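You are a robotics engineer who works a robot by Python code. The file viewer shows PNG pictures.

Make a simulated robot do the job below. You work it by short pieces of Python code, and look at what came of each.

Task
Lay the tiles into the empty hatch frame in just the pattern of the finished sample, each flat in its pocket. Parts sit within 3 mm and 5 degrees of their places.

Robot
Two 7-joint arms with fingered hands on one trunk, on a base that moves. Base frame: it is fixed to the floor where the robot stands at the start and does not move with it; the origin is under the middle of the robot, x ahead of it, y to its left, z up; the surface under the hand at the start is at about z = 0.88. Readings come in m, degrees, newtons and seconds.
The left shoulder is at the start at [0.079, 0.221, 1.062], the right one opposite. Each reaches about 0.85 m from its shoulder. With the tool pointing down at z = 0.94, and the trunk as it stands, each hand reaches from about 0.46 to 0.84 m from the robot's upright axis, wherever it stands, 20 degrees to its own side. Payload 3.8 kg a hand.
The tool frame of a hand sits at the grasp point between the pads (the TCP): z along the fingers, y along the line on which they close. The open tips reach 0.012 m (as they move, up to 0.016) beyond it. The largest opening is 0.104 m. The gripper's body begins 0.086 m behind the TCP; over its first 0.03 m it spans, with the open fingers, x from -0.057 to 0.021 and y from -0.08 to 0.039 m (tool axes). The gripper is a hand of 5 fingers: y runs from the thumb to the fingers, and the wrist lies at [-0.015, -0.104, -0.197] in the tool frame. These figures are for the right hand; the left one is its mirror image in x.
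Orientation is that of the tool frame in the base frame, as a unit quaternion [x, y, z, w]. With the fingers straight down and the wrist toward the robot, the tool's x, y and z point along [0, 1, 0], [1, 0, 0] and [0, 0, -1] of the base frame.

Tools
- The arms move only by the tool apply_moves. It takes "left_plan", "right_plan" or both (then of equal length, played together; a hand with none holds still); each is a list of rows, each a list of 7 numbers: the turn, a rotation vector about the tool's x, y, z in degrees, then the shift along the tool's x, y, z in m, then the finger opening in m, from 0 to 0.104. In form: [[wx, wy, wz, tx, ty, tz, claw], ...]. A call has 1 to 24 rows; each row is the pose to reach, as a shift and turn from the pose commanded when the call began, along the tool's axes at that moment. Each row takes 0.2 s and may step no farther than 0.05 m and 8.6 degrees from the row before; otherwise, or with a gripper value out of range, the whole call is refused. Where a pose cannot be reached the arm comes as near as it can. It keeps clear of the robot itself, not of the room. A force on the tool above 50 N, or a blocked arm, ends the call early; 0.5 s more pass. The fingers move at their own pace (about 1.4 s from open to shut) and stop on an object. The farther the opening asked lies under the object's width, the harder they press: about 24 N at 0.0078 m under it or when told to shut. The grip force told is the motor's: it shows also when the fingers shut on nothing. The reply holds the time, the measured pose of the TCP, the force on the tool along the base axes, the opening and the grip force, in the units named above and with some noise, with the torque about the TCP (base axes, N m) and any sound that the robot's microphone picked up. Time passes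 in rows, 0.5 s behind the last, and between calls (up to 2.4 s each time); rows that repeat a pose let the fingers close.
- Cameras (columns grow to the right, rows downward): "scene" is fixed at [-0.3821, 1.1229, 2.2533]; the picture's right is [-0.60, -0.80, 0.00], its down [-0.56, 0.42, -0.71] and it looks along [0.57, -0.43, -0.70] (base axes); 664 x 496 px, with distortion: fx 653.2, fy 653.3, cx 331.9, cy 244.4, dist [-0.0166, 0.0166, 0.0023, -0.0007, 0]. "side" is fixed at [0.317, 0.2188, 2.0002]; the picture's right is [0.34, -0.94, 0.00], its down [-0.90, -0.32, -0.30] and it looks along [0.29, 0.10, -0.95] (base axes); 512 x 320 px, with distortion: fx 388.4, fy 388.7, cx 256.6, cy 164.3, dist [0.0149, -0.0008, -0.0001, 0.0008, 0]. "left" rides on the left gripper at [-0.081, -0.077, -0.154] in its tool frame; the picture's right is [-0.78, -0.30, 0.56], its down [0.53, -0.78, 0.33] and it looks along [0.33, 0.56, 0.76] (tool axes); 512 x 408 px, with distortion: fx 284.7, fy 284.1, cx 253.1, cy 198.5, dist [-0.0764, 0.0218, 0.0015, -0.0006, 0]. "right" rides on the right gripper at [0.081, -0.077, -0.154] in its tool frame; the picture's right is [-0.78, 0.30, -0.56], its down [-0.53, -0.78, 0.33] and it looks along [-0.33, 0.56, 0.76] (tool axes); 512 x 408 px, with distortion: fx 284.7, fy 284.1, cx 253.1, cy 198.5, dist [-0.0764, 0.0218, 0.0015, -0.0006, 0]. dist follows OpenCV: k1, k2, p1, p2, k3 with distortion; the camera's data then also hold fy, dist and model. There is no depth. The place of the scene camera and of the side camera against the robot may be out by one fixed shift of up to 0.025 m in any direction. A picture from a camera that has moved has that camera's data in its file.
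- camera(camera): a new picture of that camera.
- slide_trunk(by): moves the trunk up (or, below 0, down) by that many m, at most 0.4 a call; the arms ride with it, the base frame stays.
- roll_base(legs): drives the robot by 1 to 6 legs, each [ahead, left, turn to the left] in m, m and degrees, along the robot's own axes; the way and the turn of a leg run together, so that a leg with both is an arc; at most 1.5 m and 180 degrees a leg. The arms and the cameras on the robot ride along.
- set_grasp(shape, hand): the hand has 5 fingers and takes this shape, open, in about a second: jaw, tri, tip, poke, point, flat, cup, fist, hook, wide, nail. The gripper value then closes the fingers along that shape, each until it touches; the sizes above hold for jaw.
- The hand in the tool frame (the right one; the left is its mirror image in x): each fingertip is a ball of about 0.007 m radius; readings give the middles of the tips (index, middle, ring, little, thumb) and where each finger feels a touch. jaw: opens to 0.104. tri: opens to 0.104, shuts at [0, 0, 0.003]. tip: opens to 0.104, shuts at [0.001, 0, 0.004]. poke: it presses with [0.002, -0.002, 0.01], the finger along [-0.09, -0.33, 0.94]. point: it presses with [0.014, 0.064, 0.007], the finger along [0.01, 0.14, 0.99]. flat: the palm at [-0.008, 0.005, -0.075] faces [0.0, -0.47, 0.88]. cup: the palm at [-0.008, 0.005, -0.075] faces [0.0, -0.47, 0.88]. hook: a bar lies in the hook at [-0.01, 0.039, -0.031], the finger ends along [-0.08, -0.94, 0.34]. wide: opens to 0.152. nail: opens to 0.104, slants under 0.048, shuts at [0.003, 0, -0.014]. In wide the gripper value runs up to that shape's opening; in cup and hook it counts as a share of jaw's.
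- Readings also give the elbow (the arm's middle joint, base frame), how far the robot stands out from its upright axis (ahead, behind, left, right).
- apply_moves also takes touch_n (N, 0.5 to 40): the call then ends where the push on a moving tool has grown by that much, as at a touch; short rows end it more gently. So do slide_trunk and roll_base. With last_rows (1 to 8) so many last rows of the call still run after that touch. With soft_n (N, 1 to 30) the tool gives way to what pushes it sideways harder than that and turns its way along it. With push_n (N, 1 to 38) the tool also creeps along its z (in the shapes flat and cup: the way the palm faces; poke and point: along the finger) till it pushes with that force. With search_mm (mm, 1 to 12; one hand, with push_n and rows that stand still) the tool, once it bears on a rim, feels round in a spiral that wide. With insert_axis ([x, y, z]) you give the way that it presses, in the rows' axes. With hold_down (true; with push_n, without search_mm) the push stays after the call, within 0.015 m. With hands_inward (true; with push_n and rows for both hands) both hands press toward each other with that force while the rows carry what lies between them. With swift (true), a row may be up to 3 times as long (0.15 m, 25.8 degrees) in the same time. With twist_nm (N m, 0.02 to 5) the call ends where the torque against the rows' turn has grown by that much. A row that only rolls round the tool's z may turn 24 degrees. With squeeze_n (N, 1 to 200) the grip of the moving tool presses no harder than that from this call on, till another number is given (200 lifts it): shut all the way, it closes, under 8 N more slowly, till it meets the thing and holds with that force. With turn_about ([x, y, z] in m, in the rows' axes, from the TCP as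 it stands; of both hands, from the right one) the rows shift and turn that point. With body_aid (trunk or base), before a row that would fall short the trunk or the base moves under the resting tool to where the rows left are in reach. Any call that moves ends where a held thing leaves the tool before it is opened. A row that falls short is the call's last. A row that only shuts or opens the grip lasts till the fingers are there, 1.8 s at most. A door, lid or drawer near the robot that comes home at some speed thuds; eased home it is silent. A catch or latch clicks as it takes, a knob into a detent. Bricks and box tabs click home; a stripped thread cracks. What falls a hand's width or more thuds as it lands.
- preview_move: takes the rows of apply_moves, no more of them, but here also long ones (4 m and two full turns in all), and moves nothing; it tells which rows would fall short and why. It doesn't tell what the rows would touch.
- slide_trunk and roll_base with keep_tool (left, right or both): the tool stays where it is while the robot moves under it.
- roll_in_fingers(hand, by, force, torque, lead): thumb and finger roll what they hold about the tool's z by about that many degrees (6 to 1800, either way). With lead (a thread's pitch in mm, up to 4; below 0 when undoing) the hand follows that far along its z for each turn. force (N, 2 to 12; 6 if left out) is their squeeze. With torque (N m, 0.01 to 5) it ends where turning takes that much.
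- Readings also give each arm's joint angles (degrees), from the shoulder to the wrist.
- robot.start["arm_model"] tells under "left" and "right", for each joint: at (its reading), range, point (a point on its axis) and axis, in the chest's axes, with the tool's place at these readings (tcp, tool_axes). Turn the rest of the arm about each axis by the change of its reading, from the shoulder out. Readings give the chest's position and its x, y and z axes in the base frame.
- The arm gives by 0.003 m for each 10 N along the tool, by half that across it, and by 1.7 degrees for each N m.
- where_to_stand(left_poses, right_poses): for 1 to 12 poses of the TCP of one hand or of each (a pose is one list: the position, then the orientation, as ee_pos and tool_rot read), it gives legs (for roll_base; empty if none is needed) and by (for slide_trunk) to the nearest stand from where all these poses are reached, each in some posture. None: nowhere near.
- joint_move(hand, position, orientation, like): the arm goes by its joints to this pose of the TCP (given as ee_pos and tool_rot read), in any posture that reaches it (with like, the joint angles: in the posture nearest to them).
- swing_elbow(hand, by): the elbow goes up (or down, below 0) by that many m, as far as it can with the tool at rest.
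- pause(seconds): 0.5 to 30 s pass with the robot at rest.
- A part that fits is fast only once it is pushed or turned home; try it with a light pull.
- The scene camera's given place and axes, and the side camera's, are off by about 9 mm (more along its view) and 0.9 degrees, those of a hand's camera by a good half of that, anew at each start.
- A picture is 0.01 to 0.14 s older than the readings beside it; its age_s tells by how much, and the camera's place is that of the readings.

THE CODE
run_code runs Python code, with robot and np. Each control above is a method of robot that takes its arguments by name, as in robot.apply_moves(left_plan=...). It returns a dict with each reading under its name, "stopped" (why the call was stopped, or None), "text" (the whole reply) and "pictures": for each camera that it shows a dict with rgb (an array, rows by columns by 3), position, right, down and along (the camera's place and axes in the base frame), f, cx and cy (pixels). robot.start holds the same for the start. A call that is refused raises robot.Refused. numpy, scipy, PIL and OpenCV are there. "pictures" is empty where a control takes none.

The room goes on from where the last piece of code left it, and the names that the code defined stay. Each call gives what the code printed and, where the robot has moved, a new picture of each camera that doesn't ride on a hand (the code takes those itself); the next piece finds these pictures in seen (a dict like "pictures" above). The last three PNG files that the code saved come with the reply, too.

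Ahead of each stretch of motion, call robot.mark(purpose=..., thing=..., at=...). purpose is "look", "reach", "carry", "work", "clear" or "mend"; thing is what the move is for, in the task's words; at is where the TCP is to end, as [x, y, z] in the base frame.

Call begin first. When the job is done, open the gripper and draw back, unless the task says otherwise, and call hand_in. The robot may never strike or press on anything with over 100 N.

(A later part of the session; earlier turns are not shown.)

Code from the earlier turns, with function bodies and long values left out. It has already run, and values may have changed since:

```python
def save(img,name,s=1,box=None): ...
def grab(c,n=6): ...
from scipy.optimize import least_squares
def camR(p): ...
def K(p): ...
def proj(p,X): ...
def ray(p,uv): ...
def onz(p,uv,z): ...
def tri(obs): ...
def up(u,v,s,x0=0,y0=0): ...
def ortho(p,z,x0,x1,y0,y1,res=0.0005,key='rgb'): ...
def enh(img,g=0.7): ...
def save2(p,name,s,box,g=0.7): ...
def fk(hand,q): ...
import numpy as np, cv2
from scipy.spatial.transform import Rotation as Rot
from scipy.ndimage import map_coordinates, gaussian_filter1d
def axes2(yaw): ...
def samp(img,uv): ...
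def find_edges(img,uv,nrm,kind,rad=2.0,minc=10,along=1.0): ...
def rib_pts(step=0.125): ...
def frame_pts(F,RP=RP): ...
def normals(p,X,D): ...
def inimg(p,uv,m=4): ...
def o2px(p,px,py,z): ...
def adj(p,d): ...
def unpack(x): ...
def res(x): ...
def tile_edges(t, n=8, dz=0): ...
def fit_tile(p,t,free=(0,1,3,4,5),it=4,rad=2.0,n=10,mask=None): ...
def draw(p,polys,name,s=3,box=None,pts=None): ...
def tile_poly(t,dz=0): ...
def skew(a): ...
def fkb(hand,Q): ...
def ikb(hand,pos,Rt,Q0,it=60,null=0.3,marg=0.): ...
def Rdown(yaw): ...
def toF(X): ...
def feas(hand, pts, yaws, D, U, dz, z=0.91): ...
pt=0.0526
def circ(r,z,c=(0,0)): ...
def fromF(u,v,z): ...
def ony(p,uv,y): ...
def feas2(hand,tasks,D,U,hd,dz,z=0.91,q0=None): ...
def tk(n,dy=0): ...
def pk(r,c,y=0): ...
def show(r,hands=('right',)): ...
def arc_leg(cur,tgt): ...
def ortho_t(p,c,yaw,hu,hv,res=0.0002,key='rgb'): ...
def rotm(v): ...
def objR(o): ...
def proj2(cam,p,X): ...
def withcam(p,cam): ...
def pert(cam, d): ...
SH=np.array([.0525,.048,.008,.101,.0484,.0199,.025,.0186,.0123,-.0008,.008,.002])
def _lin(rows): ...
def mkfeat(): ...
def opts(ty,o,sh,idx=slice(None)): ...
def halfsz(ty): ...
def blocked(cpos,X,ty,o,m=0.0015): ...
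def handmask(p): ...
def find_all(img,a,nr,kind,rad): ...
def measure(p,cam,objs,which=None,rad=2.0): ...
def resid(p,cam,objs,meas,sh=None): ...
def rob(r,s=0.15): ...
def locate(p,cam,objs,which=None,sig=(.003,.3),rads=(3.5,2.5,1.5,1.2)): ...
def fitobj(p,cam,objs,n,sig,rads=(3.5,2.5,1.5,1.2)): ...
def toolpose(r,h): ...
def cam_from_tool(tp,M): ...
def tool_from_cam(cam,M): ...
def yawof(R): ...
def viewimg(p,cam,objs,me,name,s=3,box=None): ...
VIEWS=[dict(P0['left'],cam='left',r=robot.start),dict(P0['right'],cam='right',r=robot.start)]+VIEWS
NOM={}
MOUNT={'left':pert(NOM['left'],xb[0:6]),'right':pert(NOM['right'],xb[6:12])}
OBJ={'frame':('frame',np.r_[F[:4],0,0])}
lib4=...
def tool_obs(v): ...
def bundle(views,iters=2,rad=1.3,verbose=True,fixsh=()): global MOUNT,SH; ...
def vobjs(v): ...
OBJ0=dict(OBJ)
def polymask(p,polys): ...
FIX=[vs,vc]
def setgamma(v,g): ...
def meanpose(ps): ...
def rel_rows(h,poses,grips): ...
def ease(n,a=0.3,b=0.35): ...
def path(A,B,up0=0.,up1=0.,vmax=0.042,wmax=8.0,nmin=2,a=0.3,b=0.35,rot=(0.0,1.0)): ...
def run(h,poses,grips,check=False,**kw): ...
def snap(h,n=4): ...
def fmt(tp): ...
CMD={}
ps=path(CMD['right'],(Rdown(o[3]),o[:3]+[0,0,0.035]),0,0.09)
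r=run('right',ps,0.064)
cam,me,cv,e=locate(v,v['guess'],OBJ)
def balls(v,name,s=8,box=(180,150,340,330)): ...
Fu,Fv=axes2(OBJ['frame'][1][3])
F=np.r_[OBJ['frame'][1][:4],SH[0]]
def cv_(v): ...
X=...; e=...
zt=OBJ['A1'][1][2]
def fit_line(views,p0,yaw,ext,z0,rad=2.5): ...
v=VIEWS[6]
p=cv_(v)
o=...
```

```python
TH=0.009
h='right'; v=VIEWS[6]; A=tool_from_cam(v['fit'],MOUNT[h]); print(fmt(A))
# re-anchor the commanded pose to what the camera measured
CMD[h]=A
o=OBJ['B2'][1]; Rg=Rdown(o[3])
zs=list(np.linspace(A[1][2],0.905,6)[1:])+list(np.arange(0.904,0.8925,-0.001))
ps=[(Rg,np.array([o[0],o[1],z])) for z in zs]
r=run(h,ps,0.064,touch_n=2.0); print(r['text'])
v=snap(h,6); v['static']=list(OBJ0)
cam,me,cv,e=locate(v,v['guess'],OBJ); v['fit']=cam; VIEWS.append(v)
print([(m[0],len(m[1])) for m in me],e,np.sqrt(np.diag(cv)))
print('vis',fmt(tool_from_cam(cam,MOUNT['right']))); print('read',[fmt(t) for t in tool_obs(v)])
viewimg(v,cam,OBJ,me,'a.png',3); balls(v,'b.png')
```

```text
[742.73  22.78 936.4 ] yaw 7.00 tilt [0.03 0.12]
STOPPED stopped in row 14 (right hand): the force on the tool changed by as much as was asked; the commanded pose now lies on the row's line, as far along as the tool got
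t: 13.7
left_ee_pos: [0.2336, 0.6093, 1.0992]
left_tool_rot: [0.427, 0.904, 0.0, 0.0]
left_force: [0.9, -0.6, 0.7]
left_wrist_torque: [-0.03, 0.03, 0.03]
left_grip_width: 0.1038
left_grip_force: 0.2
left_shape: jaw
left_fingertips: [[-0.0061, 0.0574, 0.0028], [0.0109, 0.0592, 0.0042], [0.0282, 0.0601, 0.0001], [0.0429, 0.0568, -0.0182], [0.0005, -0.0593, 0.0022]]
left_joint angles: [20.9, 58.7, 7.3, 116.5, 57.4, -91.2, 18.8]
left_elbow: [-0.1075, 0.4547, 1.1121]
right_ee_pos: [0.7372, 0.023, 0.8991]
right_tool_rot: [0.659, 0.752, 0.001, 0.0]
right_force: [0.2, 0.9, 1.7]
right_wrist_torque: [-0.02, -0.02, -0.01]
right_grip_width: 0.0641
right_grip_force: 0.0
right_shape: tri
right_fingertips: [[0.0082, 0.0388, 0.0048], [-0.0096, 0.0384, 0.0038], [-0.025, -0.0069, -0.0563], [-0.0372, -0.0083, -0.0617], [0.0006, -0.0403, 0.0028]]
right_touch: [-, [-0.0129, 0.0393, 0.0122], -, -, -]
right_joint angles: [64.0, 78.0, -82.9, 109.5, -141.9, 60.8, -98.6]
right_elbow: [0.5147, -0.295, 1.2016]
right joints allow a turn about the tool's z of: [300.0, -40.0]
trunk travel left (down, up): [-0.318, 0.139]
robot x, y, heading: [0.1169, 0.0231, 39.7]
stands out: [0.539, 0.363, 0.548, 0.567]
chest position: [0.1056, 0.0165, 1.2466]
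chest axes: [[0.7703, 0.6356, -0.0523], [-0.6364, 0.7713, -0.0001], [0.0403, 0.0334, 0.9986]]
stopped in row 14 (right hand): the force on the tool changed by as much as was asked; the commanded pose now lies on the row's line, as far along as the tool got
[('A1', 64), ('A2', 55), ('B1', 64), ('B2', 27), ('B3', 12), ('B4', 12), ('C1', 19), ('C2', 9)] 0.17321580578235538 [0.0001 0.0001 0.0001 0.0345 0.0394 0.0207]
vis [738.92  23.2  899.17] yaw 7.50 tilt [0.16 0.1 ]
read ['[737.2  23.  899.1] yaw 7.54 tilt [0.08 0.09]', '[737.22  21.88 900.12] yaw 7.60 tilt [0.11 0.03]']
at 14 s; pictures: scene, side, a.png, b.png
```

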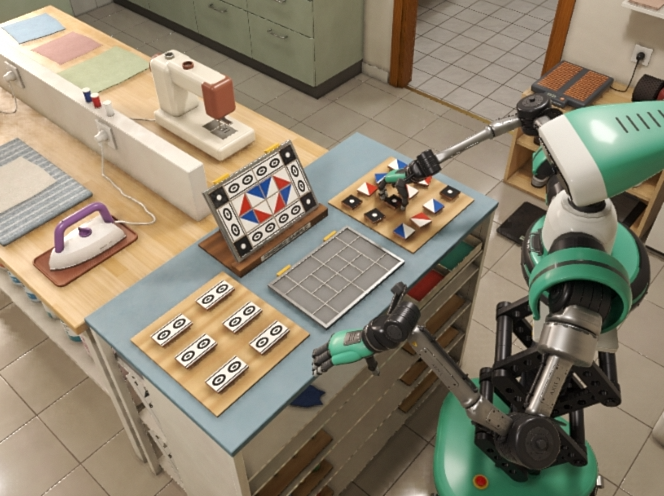

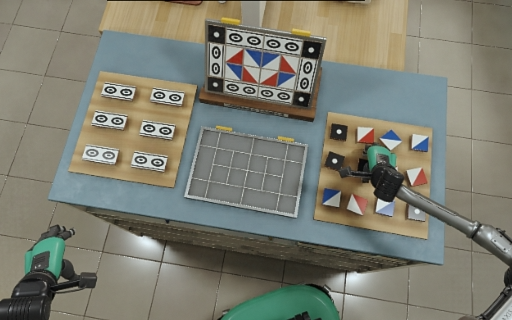

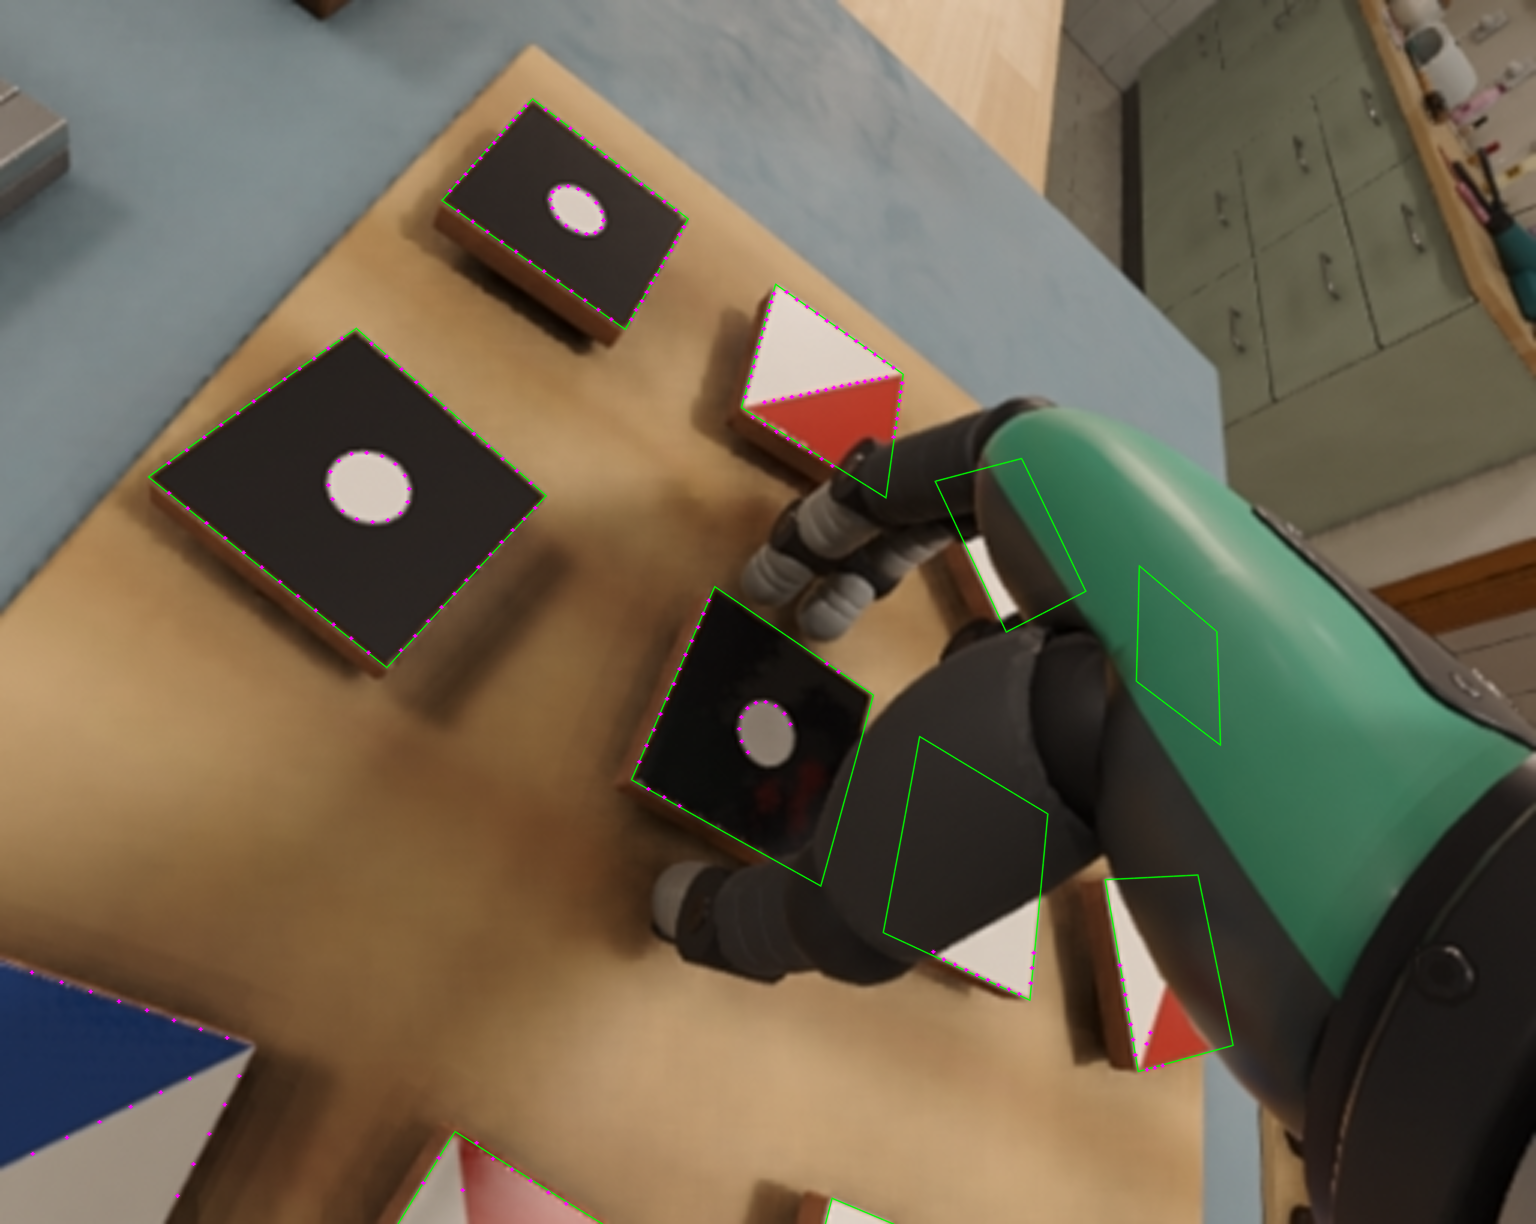

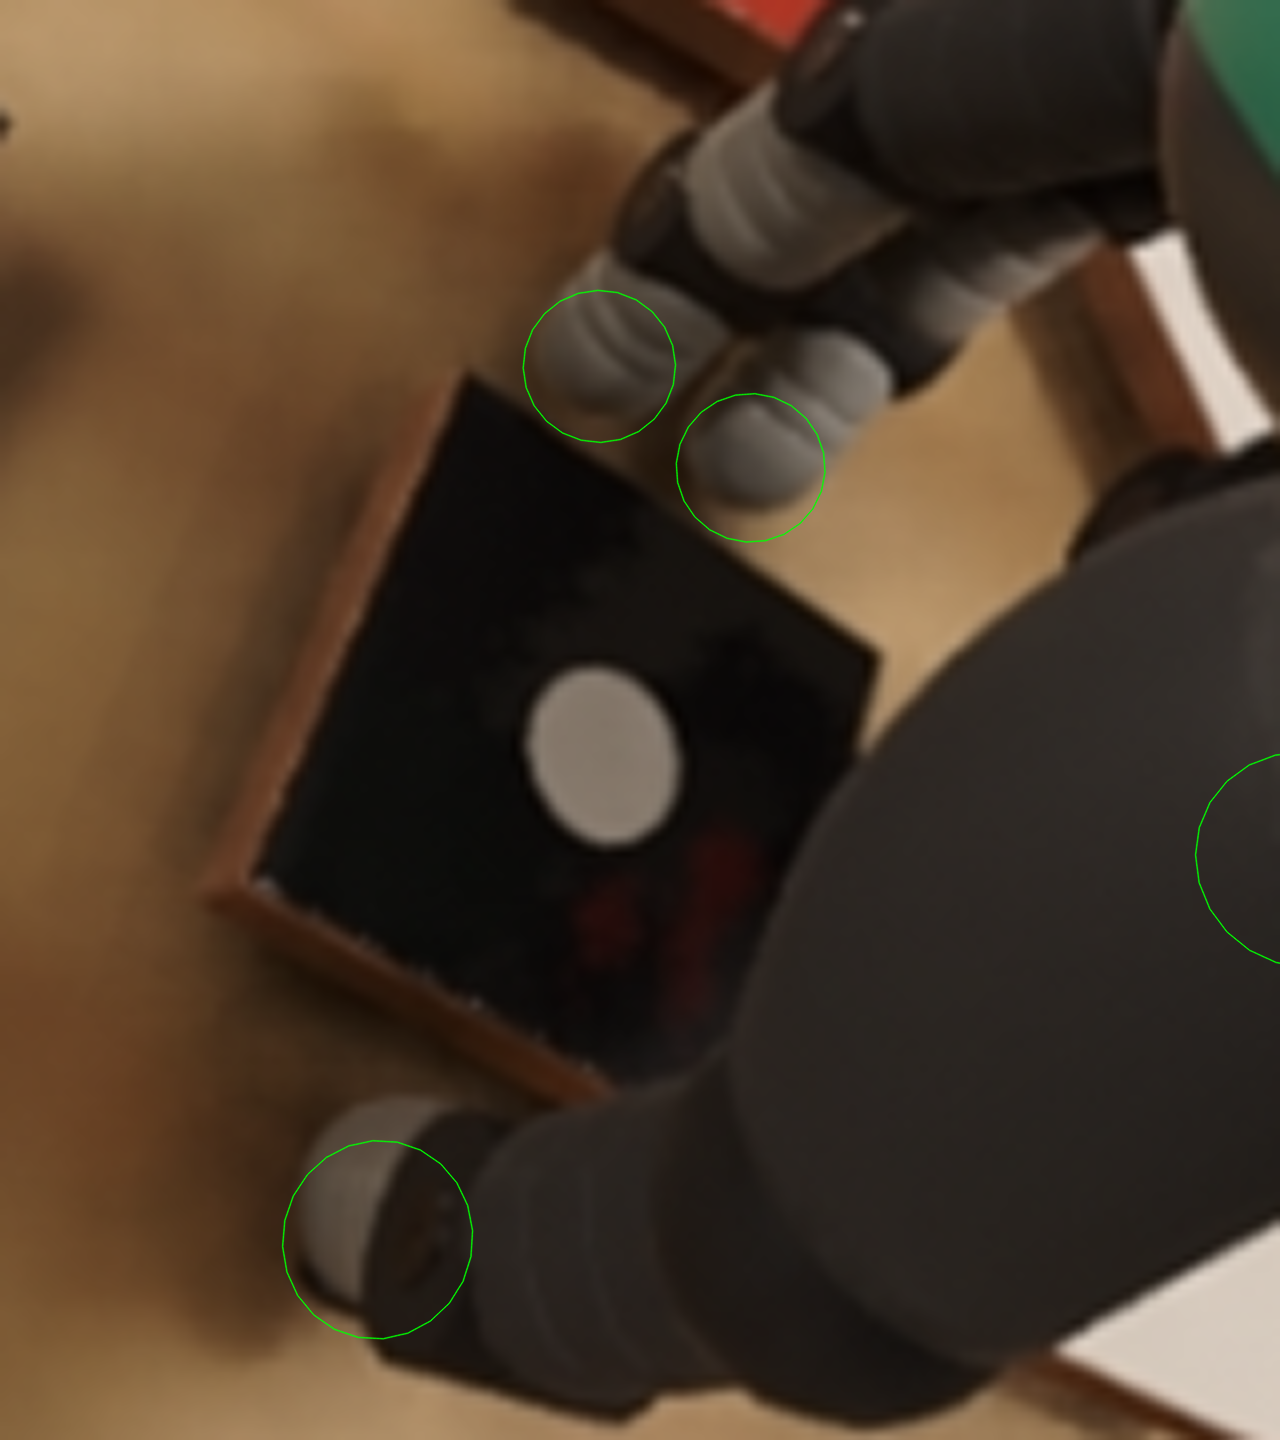

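```python
CMD[h]=tool_from_cam(v['fit'],MOUNT[h])
G=(Rdown(o[3]),np.array([o[0],o[1],0.9042]))
r=run(h,[G,G],[0.060,0.0],squeeze_n=8); print(r['text'])
v=snap(h,6); v['static']=[n for n in OBJ0 if n!='B2']
cam,me,cv,e=locate(v,v['guess'],OBJ,v['static']); v['fit']=cam
print([(m[0],len(m[1])) for m in me],e,np.sqrt(np.diag(cv)))
print('vis',fmt(tool_from_cam(cam,MOUNT['right']))); print('cmd',fmt(G)); print('read',[fmt(t) for t in tool_obs(v)])
viewimg(v,cam,OBJ,me,'a.png',3); balls(v,'b.png'); vg=v
```

```text
t: 14.9
left_ee_pos: [0.2338, 0.6094, 1.0992]
left_tool_rot: [0.427, 0.904, 0.0, 0.0]
left_force: [0.5, 0.2, -0.2]
left_wrist_torque: [0.0, 0.03, 0.0]
left_grip_width: 0.1038
left_grip_force: 0.0
left_shape: jaw
left_fingertips: [[-0.0061, 0.0574, 0.0028], [0.0109, 0.0592, 0.0042], [0.0282, 0.0601, 0.0001], [0.0429, 0.0568, -0.0182], [0.0005, -0.0593, 0.0022]]
left_joint angles: [20.9, 58.7, 7.3, 116.5, 57.4, -91.2, 18.8]
left_elbow: [-0.1075, 0.4547, 1.1121]
right_ee_pos: [0.7379, 0.0223, 0.9052]
right_tool_rot: [0.663, 0.749, -0.004, 0.001]
right_force: [0.0, 0.2, 0.0]
right_wrist_torque: [0.0, 0.0, 0.01]
right_grip_width: 0.0453
right_grip_force: 8.0
right_shape: tri
right_fingertips: [[0.0091, 0.0308, 0.0038], [-0.0094, 0.0301, 0.0033], [-0.025, -0.0069, -0.0563], [-0.036, -0.0078, -0.0617], [-0.0001, -0.0302, 0.0036]]
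right_touch: [[0.0087, 0.0245, 0.0047], [-0.0086, 0.0251, 0.0037], -, -, [0.0001, -0.0242, 0.0036]]
right_joint angles: [64.5, 78.0, -82.5, 109.7, -140.9, 62.2, -99.2]
right_elbow: [0.5185, -0.2939, 1.2069]
right joints allow a turn about the tool's z of: [300.0, -40.0]
trunk travel left (down, up): [-0.318, 0.139]
robot x, y, heading: [0.1169, 0.0231, 39.7]
stands out: [0.539, 0.363, 0.548, 0.567]
chest position: [0.1058, 0.0165, 1.2466]
chest axes: [[0.7702, 0.6356, -0.0525], [-0.6365, 0.7713, 0.0], [0.0405, 0.0334, 0.9986]]
[('A1', 64), ('A2', 56), ('B1', 64), ('B3', 12), ('B4', 19), ('C1', 19), ('C2', 9)] 0.1982896147042777 [0.0002 0.0001 0.0001 0.0349 0.041  0.0206]
vis [739.06  23.23 904.02] yaw 7.00 tilt [-0.15 -0.31]
cmd [738.8   23.06 904.2 ] yaw 7.15 tilt [0. 0.]
read ['[737.9  22.3 905.2] yaw 6.97 tilt [-0.22 -0.42]', '[738.61  23.42 904.44] yaw 7.00 tilt [-0.14 -0.29]']
at 15 s; pictures: scene, side, a.png, b.png
```

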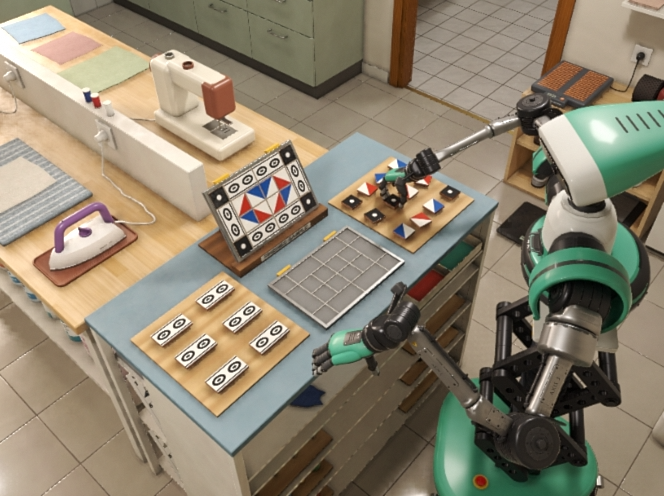

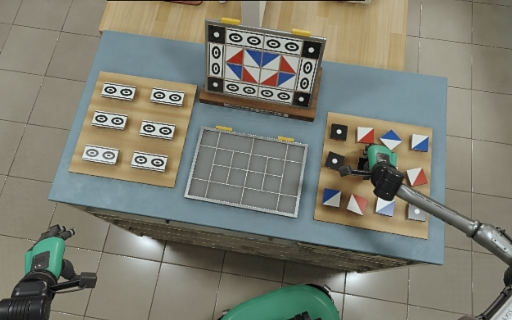

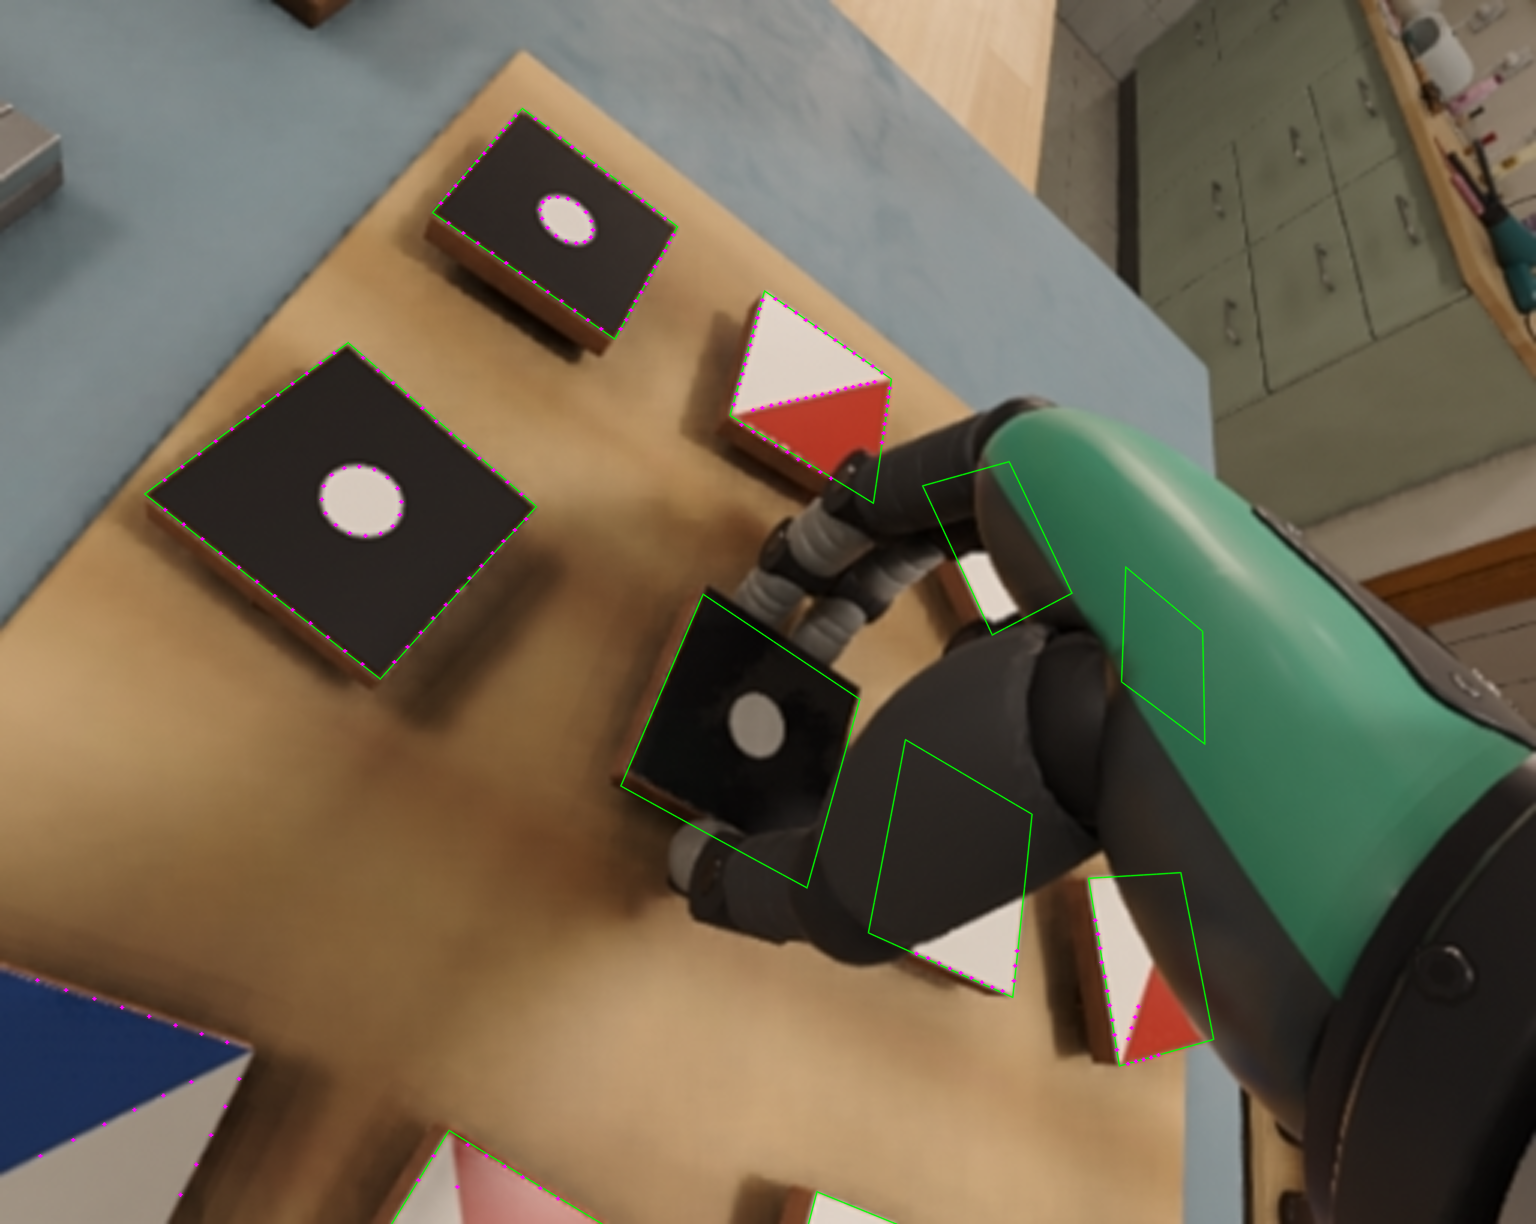

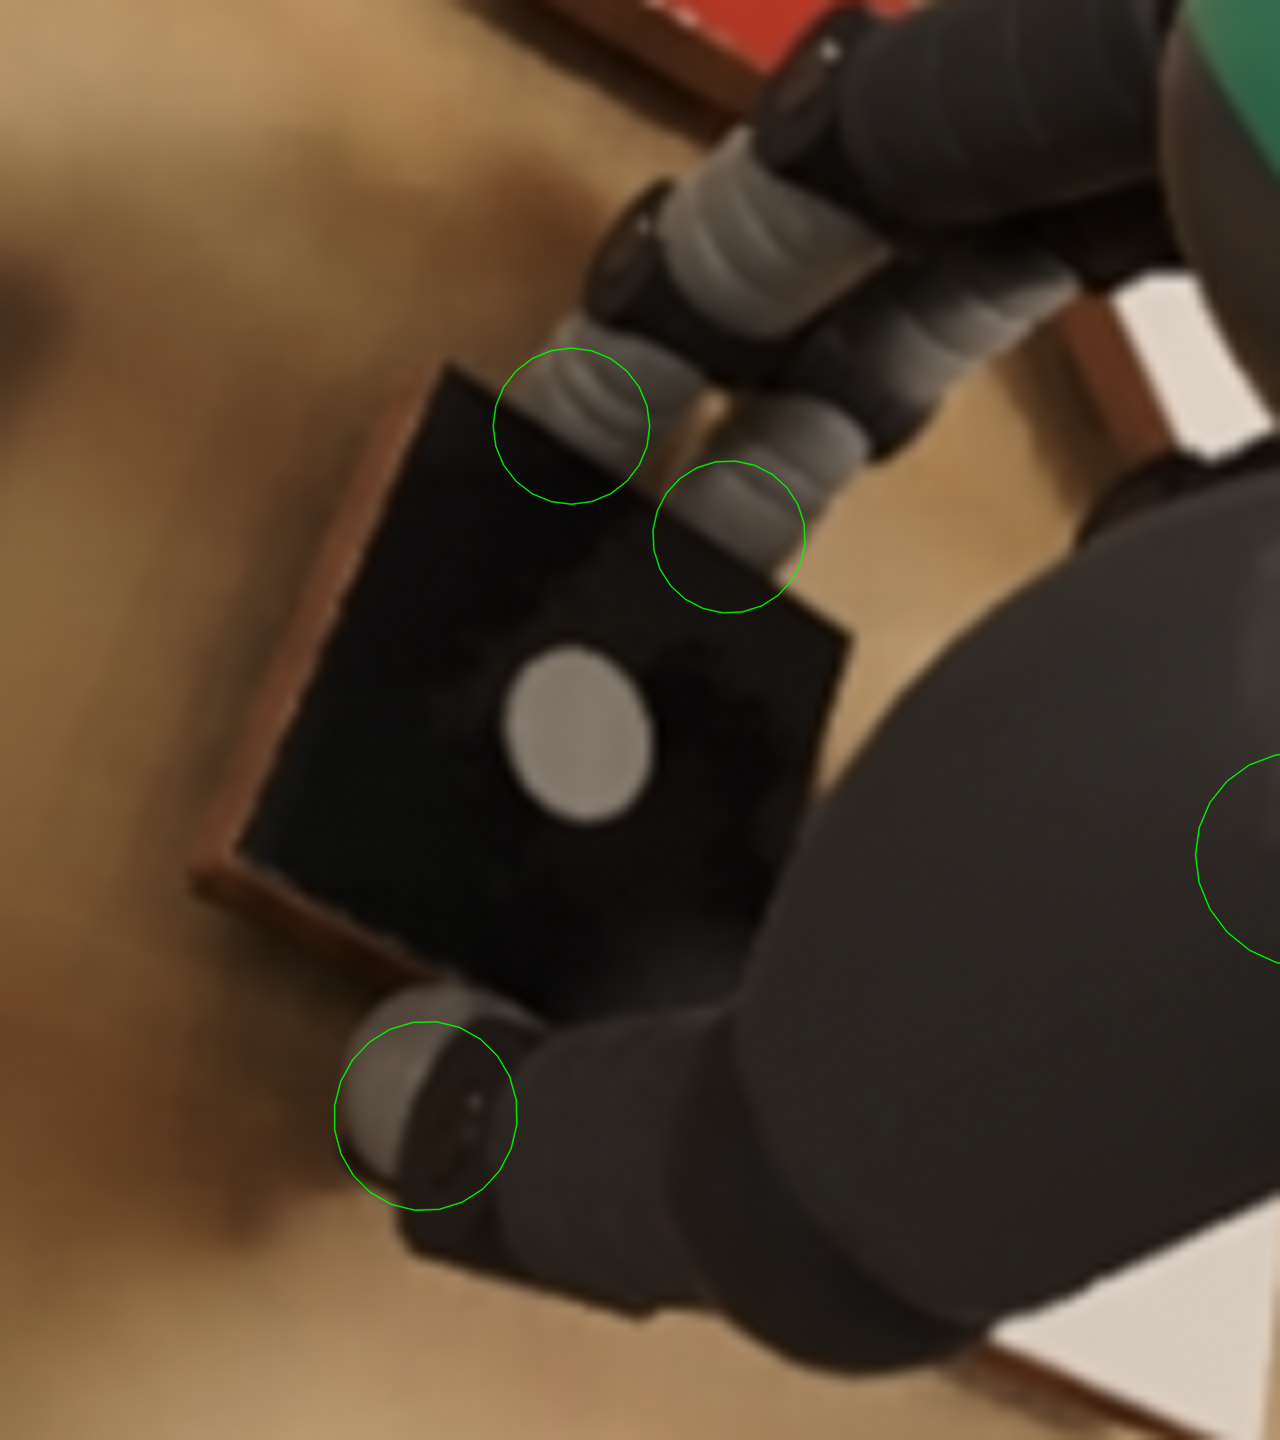

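```python
lib6=r'''
def find_edges(img,uv,nrm,kind,rad=2.0,minc=10,along=1.0,inv=False):
    st=0.125; s=np.arange(-rad-2.5,rad+2.5+1e-6,st)
    tg=np.c_[-nrm[:,1],nrm[:,0]]; pr=0
    for t in (-along,0,along):
        pr=pr+samp(img,uv[:,None,:]+s[None,:,None]*nrm[:,None,:]+t*tg[:,None,:])/3
    if kind=='step':
        g=gaussian_filter1d(pr,0.5/st,axis=1,order=1,mode='nearest')/st; m=np.sqrt((g*g).sum(-1))
    else:
        q=pr.mean(-1); q=q-q.mean(1,keepdims=True)
        m=(2 if inv else -2)*gaussian_filter1d(q,0.7/st,axis=1,order=2,mode='nearest',truncate=6)/st**2
    ok=np.abs(s)<=rad
    pk=np.zeros_like(m,bool); pk[:,1:-1]=(m[:,1:-1]>m[:,:-2])&(m[:,1:-1]>=m[:,2:])
    sc=np.where(pk&ok[None],m*np.exp(-0.5*(s/(0.7*rad))**2)[None],-1)
    i=np.clip(sc.argmax(1),1,len(s)-2); r=np.arange(len(i))
    a,b,c=m[r,i-1],m[r,i],m[r,i+1]
    off=s[i]+st*0.5*(a-c)/np.minimum(a-2*b+c,-1e-9)
    lev=np.maximum(pr[r,i].max(-1),2.0); b=b/(2.2*(lev/200)**(1.2/2.2))
    good=(sc[r,i]>0)&(b>minc)
    return np.where(good,off,0),np.where(good,b,0)
def find_all(img,a,nr,kind,rad):
    off=np.zeros(len(a));w=np.zeros(len(a))
    for k,sel in (('step',(kind!=1)&(kind!=2)),('ridge',kind==1),('dark',kind==2)):
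        if sel.any(): off[sel],w[sel]=find_edges(img,a[sel],nr[sel],'step' if k=='step' else 'ridge',rad=rad,minc=5,inv=k=='dark')
    return off,w
HELDMASK={}
def heldview(v):
    q=dict(v); q['hm']=HELDMASK[v['cam']]; return q
def toM(o): return objR(o),np.array(o[:3])
def fromM(R,p,yaw_near=None):
    yaw=np.degrees(np.arctan2(R[1,1],R[0,1]))
    for k in range(3):
        u,v=axes2(yaw); d=np.degrees(cv2.Rodrigues(np.c_[u,v,[0,0,1.]].T@R)[0].ravel()); yaw+=d[2]
    if yaw_near is not None: yaw=(yaw-yaw_near+180)%360-180+yaw_near
    return np.r_[p,yaw,d[:2]]
def rel(tp,o):
    R,p=toM(o); return tp[0].T@R,tp[0].T@(p-tp[1])
def absl(tp,g): return fromM(tp[0]@g[0],tp[1]+tp[0]@g[1])
def fo(o): return '%s yaw %.2f tilt %s'%(np.round(o[:3]*1000,2),o[3],np.round(o[4:],2))
'''
open('lib6.py','w').write(lib6); exec(lib6)
pg=[(440,980),(380,1000),(345,1060),(340,1130),(400,1200),(410,1250),(640,1320),(720,1315),(800,1370),(900,1375),(1280,1190),(2600,1190),(2600,0),(1200,0),(1150,480),(1100,540),(950,640),(820,800),(760,920),(735,1005),(560,1025),(500,995)]
m=polymask(vg,[[np.round(up(a,b,8,180,150)) for a,b in pg]]); HELDMASK['right']=cv2.dilate(m,cv2.getStructuringElement(cv2.MORPH_ELLIPSE,(9,9)))
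v=vg; tp=tool_from_cam(v['fit'],MOUNT['right'])
o0=OBJ['B2'][1].copy(); o0[:3]+=tp[0][:,1]*0.0025
for sig in ([.003,.003,1e-6,2,1e-4,1e-4],[.003,.003,.003,2,1e-4,1e-4],[.003,.003,.003,2,3,3]):
    oh,me,cv,e=fitobj(heldview(v),v['fit'],{'t':('k',o0)},'t',sig); print(fo(oh),len(me[0][1]),e,np.sqrt(np.diag(cv)),'in tool',rel(tp,oh)[1])
print(fo(OBJ['B2'][1]))
viewimg(v,v['fit'],{'t':('k',oh)},me,'a.png',12,(195,185,300,295))
v7=VIEWS[7]
for sig in ([.003,.003,1e-6,2,1e-4,1e-4],[.003,.003,.003,2,1e-4,1e-4],[.003,.003,.003,2,3,3]):
    oh,me,cv,e=fitobj(heldview(v7),v7['fit'],{'t':OBJ['B2']},'t',sig); print('before',fo(oh),len(me[0][1]),e)
```

```text
[741.98  23.68 904.01] yaw 7.15 tilt [-0.  0.] 46 0.14116504339080793 [0.0001 0.     0.     0.1937 0.0001 0.0001] in tool [ 0.0001  0.003  -0.    ]
[741.94  23.71 904.09] yaw 7.15 tilt [-0.  0.] 46 0.14157298767459403 [0.0002 0.0001 0.0003 0.1948 0.0001 0.0001] in tool [ 0.0001  0.0029 -0.0001]
[741.74  23.84 904.43] yaw 7.14 tilt [-0.24  0.16] 46 0.15799222156114975 [0.0004 0.0003 0.0007 0.2027 0.4656 0.4308] in tool [ 0.0003  0.0027 -0.0004]
[738.8   23.06 904.02] yaw 7.15 tilt [0. 0.]
before [738.78  23.02 904.02] yaw 7.23 tilt [-0. -0.] 43 0.17301520789360716
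before [738.71  23.06 904.13] yaw 7.22 tilt [-0. -0.] 43 0.17771892994028038
before [738.63  23.07 904.33] yaw 7.02 tilt [-0.36 -0.54] 43 0.11890017219786995
at 15 s; pictures: a.png
```

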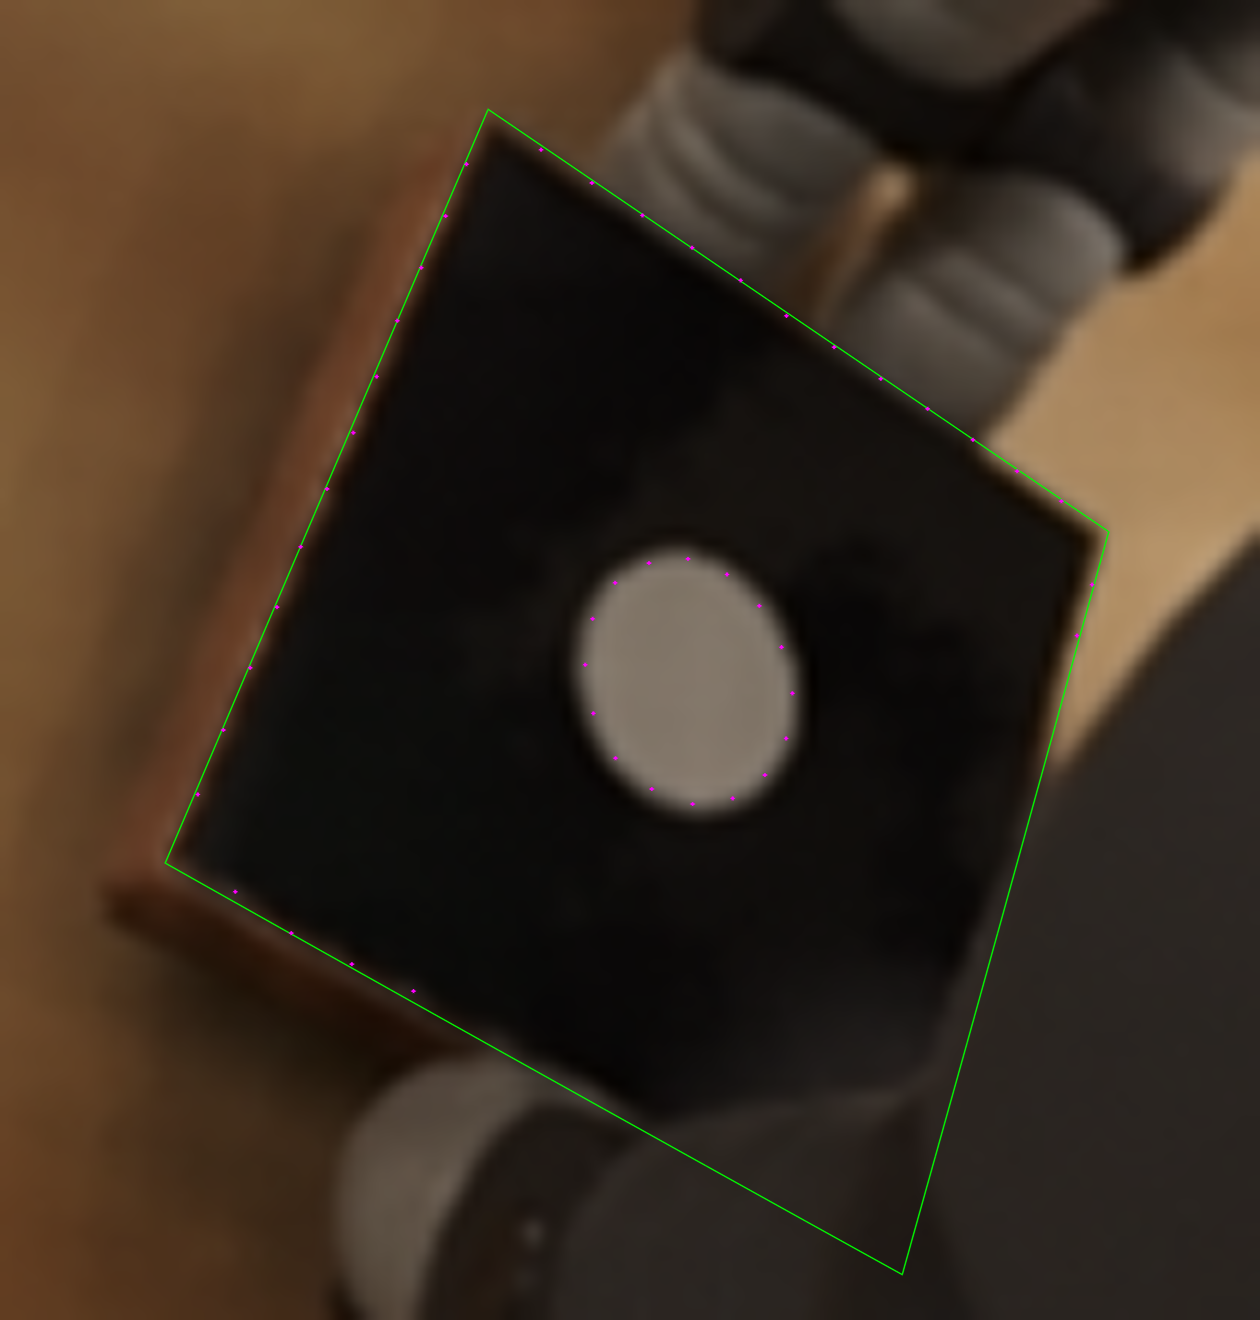

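```python
MPRI={'right':(np.array([0.0777,-0.0817,-0.1535]),np.array([0.003,0.0004,0.0004])),'left':(NOM['left'][1],np.array([.003]*3))}
lib4=lib4.replace("(M[h][1]-NOM[h][1])/0.003","(M[h][1]-MPRI[h][0])/MPRI[h][1]"); exec(lib4)
oh,me,cv,e=fitobj(heldview(vg),vg['fit'],{'t':('k',o0)},'t',[.003,.003,1e-6,2,1e-4,1e-4]); vg['others']={'t':('k',oh)}
VIEWS.append(vg)
bundle(VIEWS+FIX,fixsh=('wid',))
def upd():
    global F,Fu,Fv,pt,ZR,ZT
    F=np.r_[OBJ['frame'][1][:4],SH[0]]; Fu,Fv=axes2(F[3]); pt=SH[0]; ZR=F[2]; ZT=OBJ0['A1'][1][2]
upd()
def pocket(r_,c_): return F[:3]+(c_-2.5)*pt*Fu+(1.5-r_)*pt*Fv
tp=tool_from_cam(vg['fit'],MOUNT['right']); CMD['right']=tp
o0=OBJ['B2'][1].copy(); o0[:3]=tp[1]; o0[2]=ZT
oh,me,cv,e=fitobj(heldview(vg),vg['fit'],{'t':('k',o0)},'t',[.003,.003,1e-6,2,1e-4,1e-4]); g=rel(tp,oh); print(fo(oh),g[1],fmt(tp))
def tool_for(o,g):
    R,p=toM(o); Rt=R@g[0].T; return Rt,p-Rt@g[1]
tgt=np.r_[pocket(0,5)[:2],ZR+0.026,F[3],0,0]
ps=path(CMD['right'],tool_for(tgt,g),0.05,0.03,vmax=0.036)
for R,p in ps: print(p,round(yawof(R),1))
print(run('right',ps,0.0,check=True)['text'])
```

```text
cost 891.1 {'pitch': (51.93, 0.07), 's': (47.61, 0.07), 'dot': (6.85, 0.03), 'len': (99.69, 0.17), 'wid': (48.0, 0.0), 'stripe': (19.6, 0.05), 'ru': (25.07, 0.06), 'ra': (19.09, 0.06), 'rb': (12.7, 0.06), 'rimi': (-0.46, 0.11), 'rimo': (7.67, 0.11), 'rimz': (1.51, 0.22)}
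frame [0.612  0.3447 0.8937 9.4443] [0.0007 0.001  0.0006 0.1007] ztop 0.905242195617062
left [-0.0801 -0.0785 -0.1561] [0.0008 0.0008 0.0006 0.0708 0.0634 0.0867] [ 0.2116 -0.3334 -0.2436]
right [ 0.0771 -0.0816 -0.1535] [0.0009 0.0007 0.0005 0.0684 0.0507 0.0819] [ 0.1249 -0.0735 -0.03  ]
[0.08, 0.121, 0.081, 0.131, 0.103, 0.08, 0.148, 0.151, 0.146, 0.114, 0.115]
[738.65  22.5  905.24] yaw 7.03 tilt [-0.  0.] [-0.0004  0.0001 -0.0006] [738.54  22.86 904.68] yaw 7.01 tilt [-0.17 -0.33]
[0.7385 0.023  0.9105] 7.0
[0.7375 0.0307 0.9257] 7.1
[0.7338 0.0572 0.937 ] 7.4
[0.7291 0.0915 0.9421] 7.8
[0.7243 0.1263 0.9438] 8.2
[0.7195 0.161  0.943 ] 8.6
[0.7149 0.1944 0.9396] 9.0
[0.7116 0.2185 0.9336] 9.3
[0.7101 0.2293 0.9241] 9.4
[0.71   0.2297 0.9191] 9.4
every row is in reach
right fingertips at the last pose, as now bent (base frame): [[0.737, 0.243, 0.916], [0.741, 0.225, 0.916], [0.707, 0.204, 0.976], [0.707, 0.193, 0.982], [0.68, 0.224, 0.917]]
at 15 s; pictures: scene, side
```

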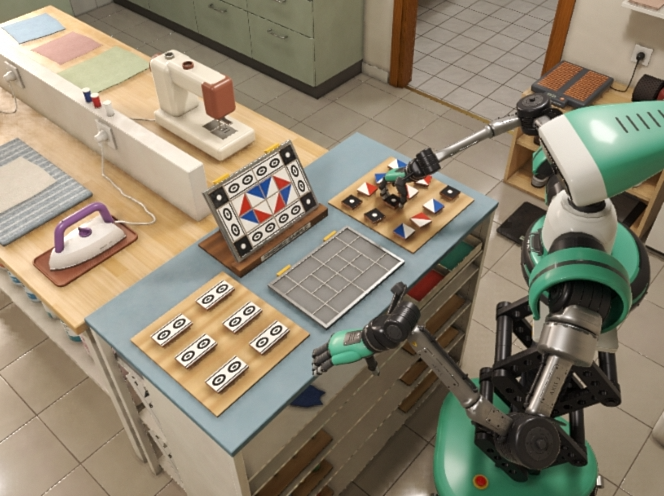

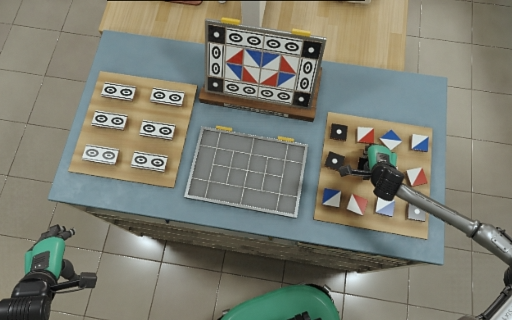

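```python
h='right'
robot.mark(purpose='carry',thing='black corner tile',at=[float(x) for x in pocket(0,5)+[0,0,0.014]])
r=run(h,ps,0.0,squeeze_n=5); show(r); print(r.get('right_touch'))
del OBJ['B2']
def see_held(h,g,ty,n=6,sig=(.002,.002,.0004,1.5,1.0,1.0),img=None):
    v=snap(h,n); tp=tool_from_cam(v['guess'],MOUNT[h])
    # tile in the camera first
    oh,meh,cvh,eh=fitobj(heldview(v),v['guess'],{'t':(ty,absl(tp,g))},'t',sig); g2=rel(tp,oh)
    ob=dict(OBJ); ob['t']=(ty,oh)
    cam,me,cv,e=locate(v,v['guess'],ob,list(OBJ)); v['fit']=cam; tp=tool_from_cam(cam,MOUNT[h]); oh=absl(tp,g2)
    v['static']=[n for n in OBJ if n in OBJ0 and OBJ[n] is OBJ0[n]]; v['others']={n:OBJ[n] for n in OBJ if n not in v['static']}; v['others']['t']=(ty,oh)
    print(' seen',[(m[0],len(m[1])) for m in me],'e %.2f'%e,'sd',np.round(np.sqrt(np.diag(cv))*[1e3,1e3,1e3,1,1,1],2),'held n',len(meh[0][1]),'e %.2f'%eh,'in tool',np.round(g2[1]*1000,2),np.round(np.degrees(Rot.from_matrix(g2[0]@g[0].T).as_rotvec()),2))
    if img:
        ob['t']=(ty,oh); viewimg(v,cam,ob,me+meh,img,3)
    return v,tp,g2,oh
def err(oh,tgt):
    d=oh[:3]-tgt[:3]; return 'du %.2f dv %.2f dz %.2f dyaw %.2f tilt %s'%(d@Fu*1e3,d@Fv*1e3,d[2]*1e3,(oh[3]-tgt[3]+180)%360-180,np.round(oh[4:],2))
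v,tp,g2,oh=see_held(h,g,'k',img='a.png'); print(err(oh,tgt)); print(fmt(tp)); print(fmt(CMD[h])); print([fmt(t) for t in tool_obs(v)])
for sig in [(.002,.002,.003,1.5,.01,.01),(.002,.002,.003,1.5,3,3)]:
    o2,meh,cvh,eh=fitobj(heldview(v),v['fit'],{'t':('k',oh)},'t',sig); print(err(o2,tgt),eh)
save(v['rgb'],'b.png',7,(150,140,340,340))
```

```text
t 17.4 stop=None
 right pos [0.7089 0.2305 0.9198] yaw 9.57 tilt [-0.15 -0.17] F [0.2, 0.6, -0.1] w 0.0450 gf 4.7 q [70.6, 42.3, -80.4, 89.2, -143.0, 77.2, -97.5]
[[0.0096, 0.0252, 0.0039], [-0.0091, 0.0248, 0.0043], None, None, [-0.0003, -0.0235, 0.0028]]
 seen [('frame', 92), ('B1', 39)] e 0.14 sd [0.29 0.5  0.17 0.14 0.09 0.06] held n 46 e 0.10 in tool [-0.25  0.11 -0.77] [-0.45  0.18 -0.03]
du -1.43 dv 0.20 dz 0.99 dyaw 0.21 tilt [0.44 0.4 ]
[709.96 231.06 919.9 ] yaw 9.61 tilt [-0.2  -0.12]
[710.03 229.75 919.12] yaw 9.43 tilt [-0.16 -0.34]
['[708.9 230.5 919.8] yaw 9.57 tilt [-0.15 -0.17]', '[709.38 231.31 919.98] yaw 9.63 tilt [-0.11 -0.04]']
du -1.50 dv 0.11 dz 1.17 dyaw 0.21 tilt [0.44 0.4 ] 0.11357191386344681
du -1.69 dv -0.11 dz 1.58 dyaw 0.21 tilt [0.2  0.69] 0.10174856365015614
at 17 s; pictures: scene, side, a.png, b.png
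```

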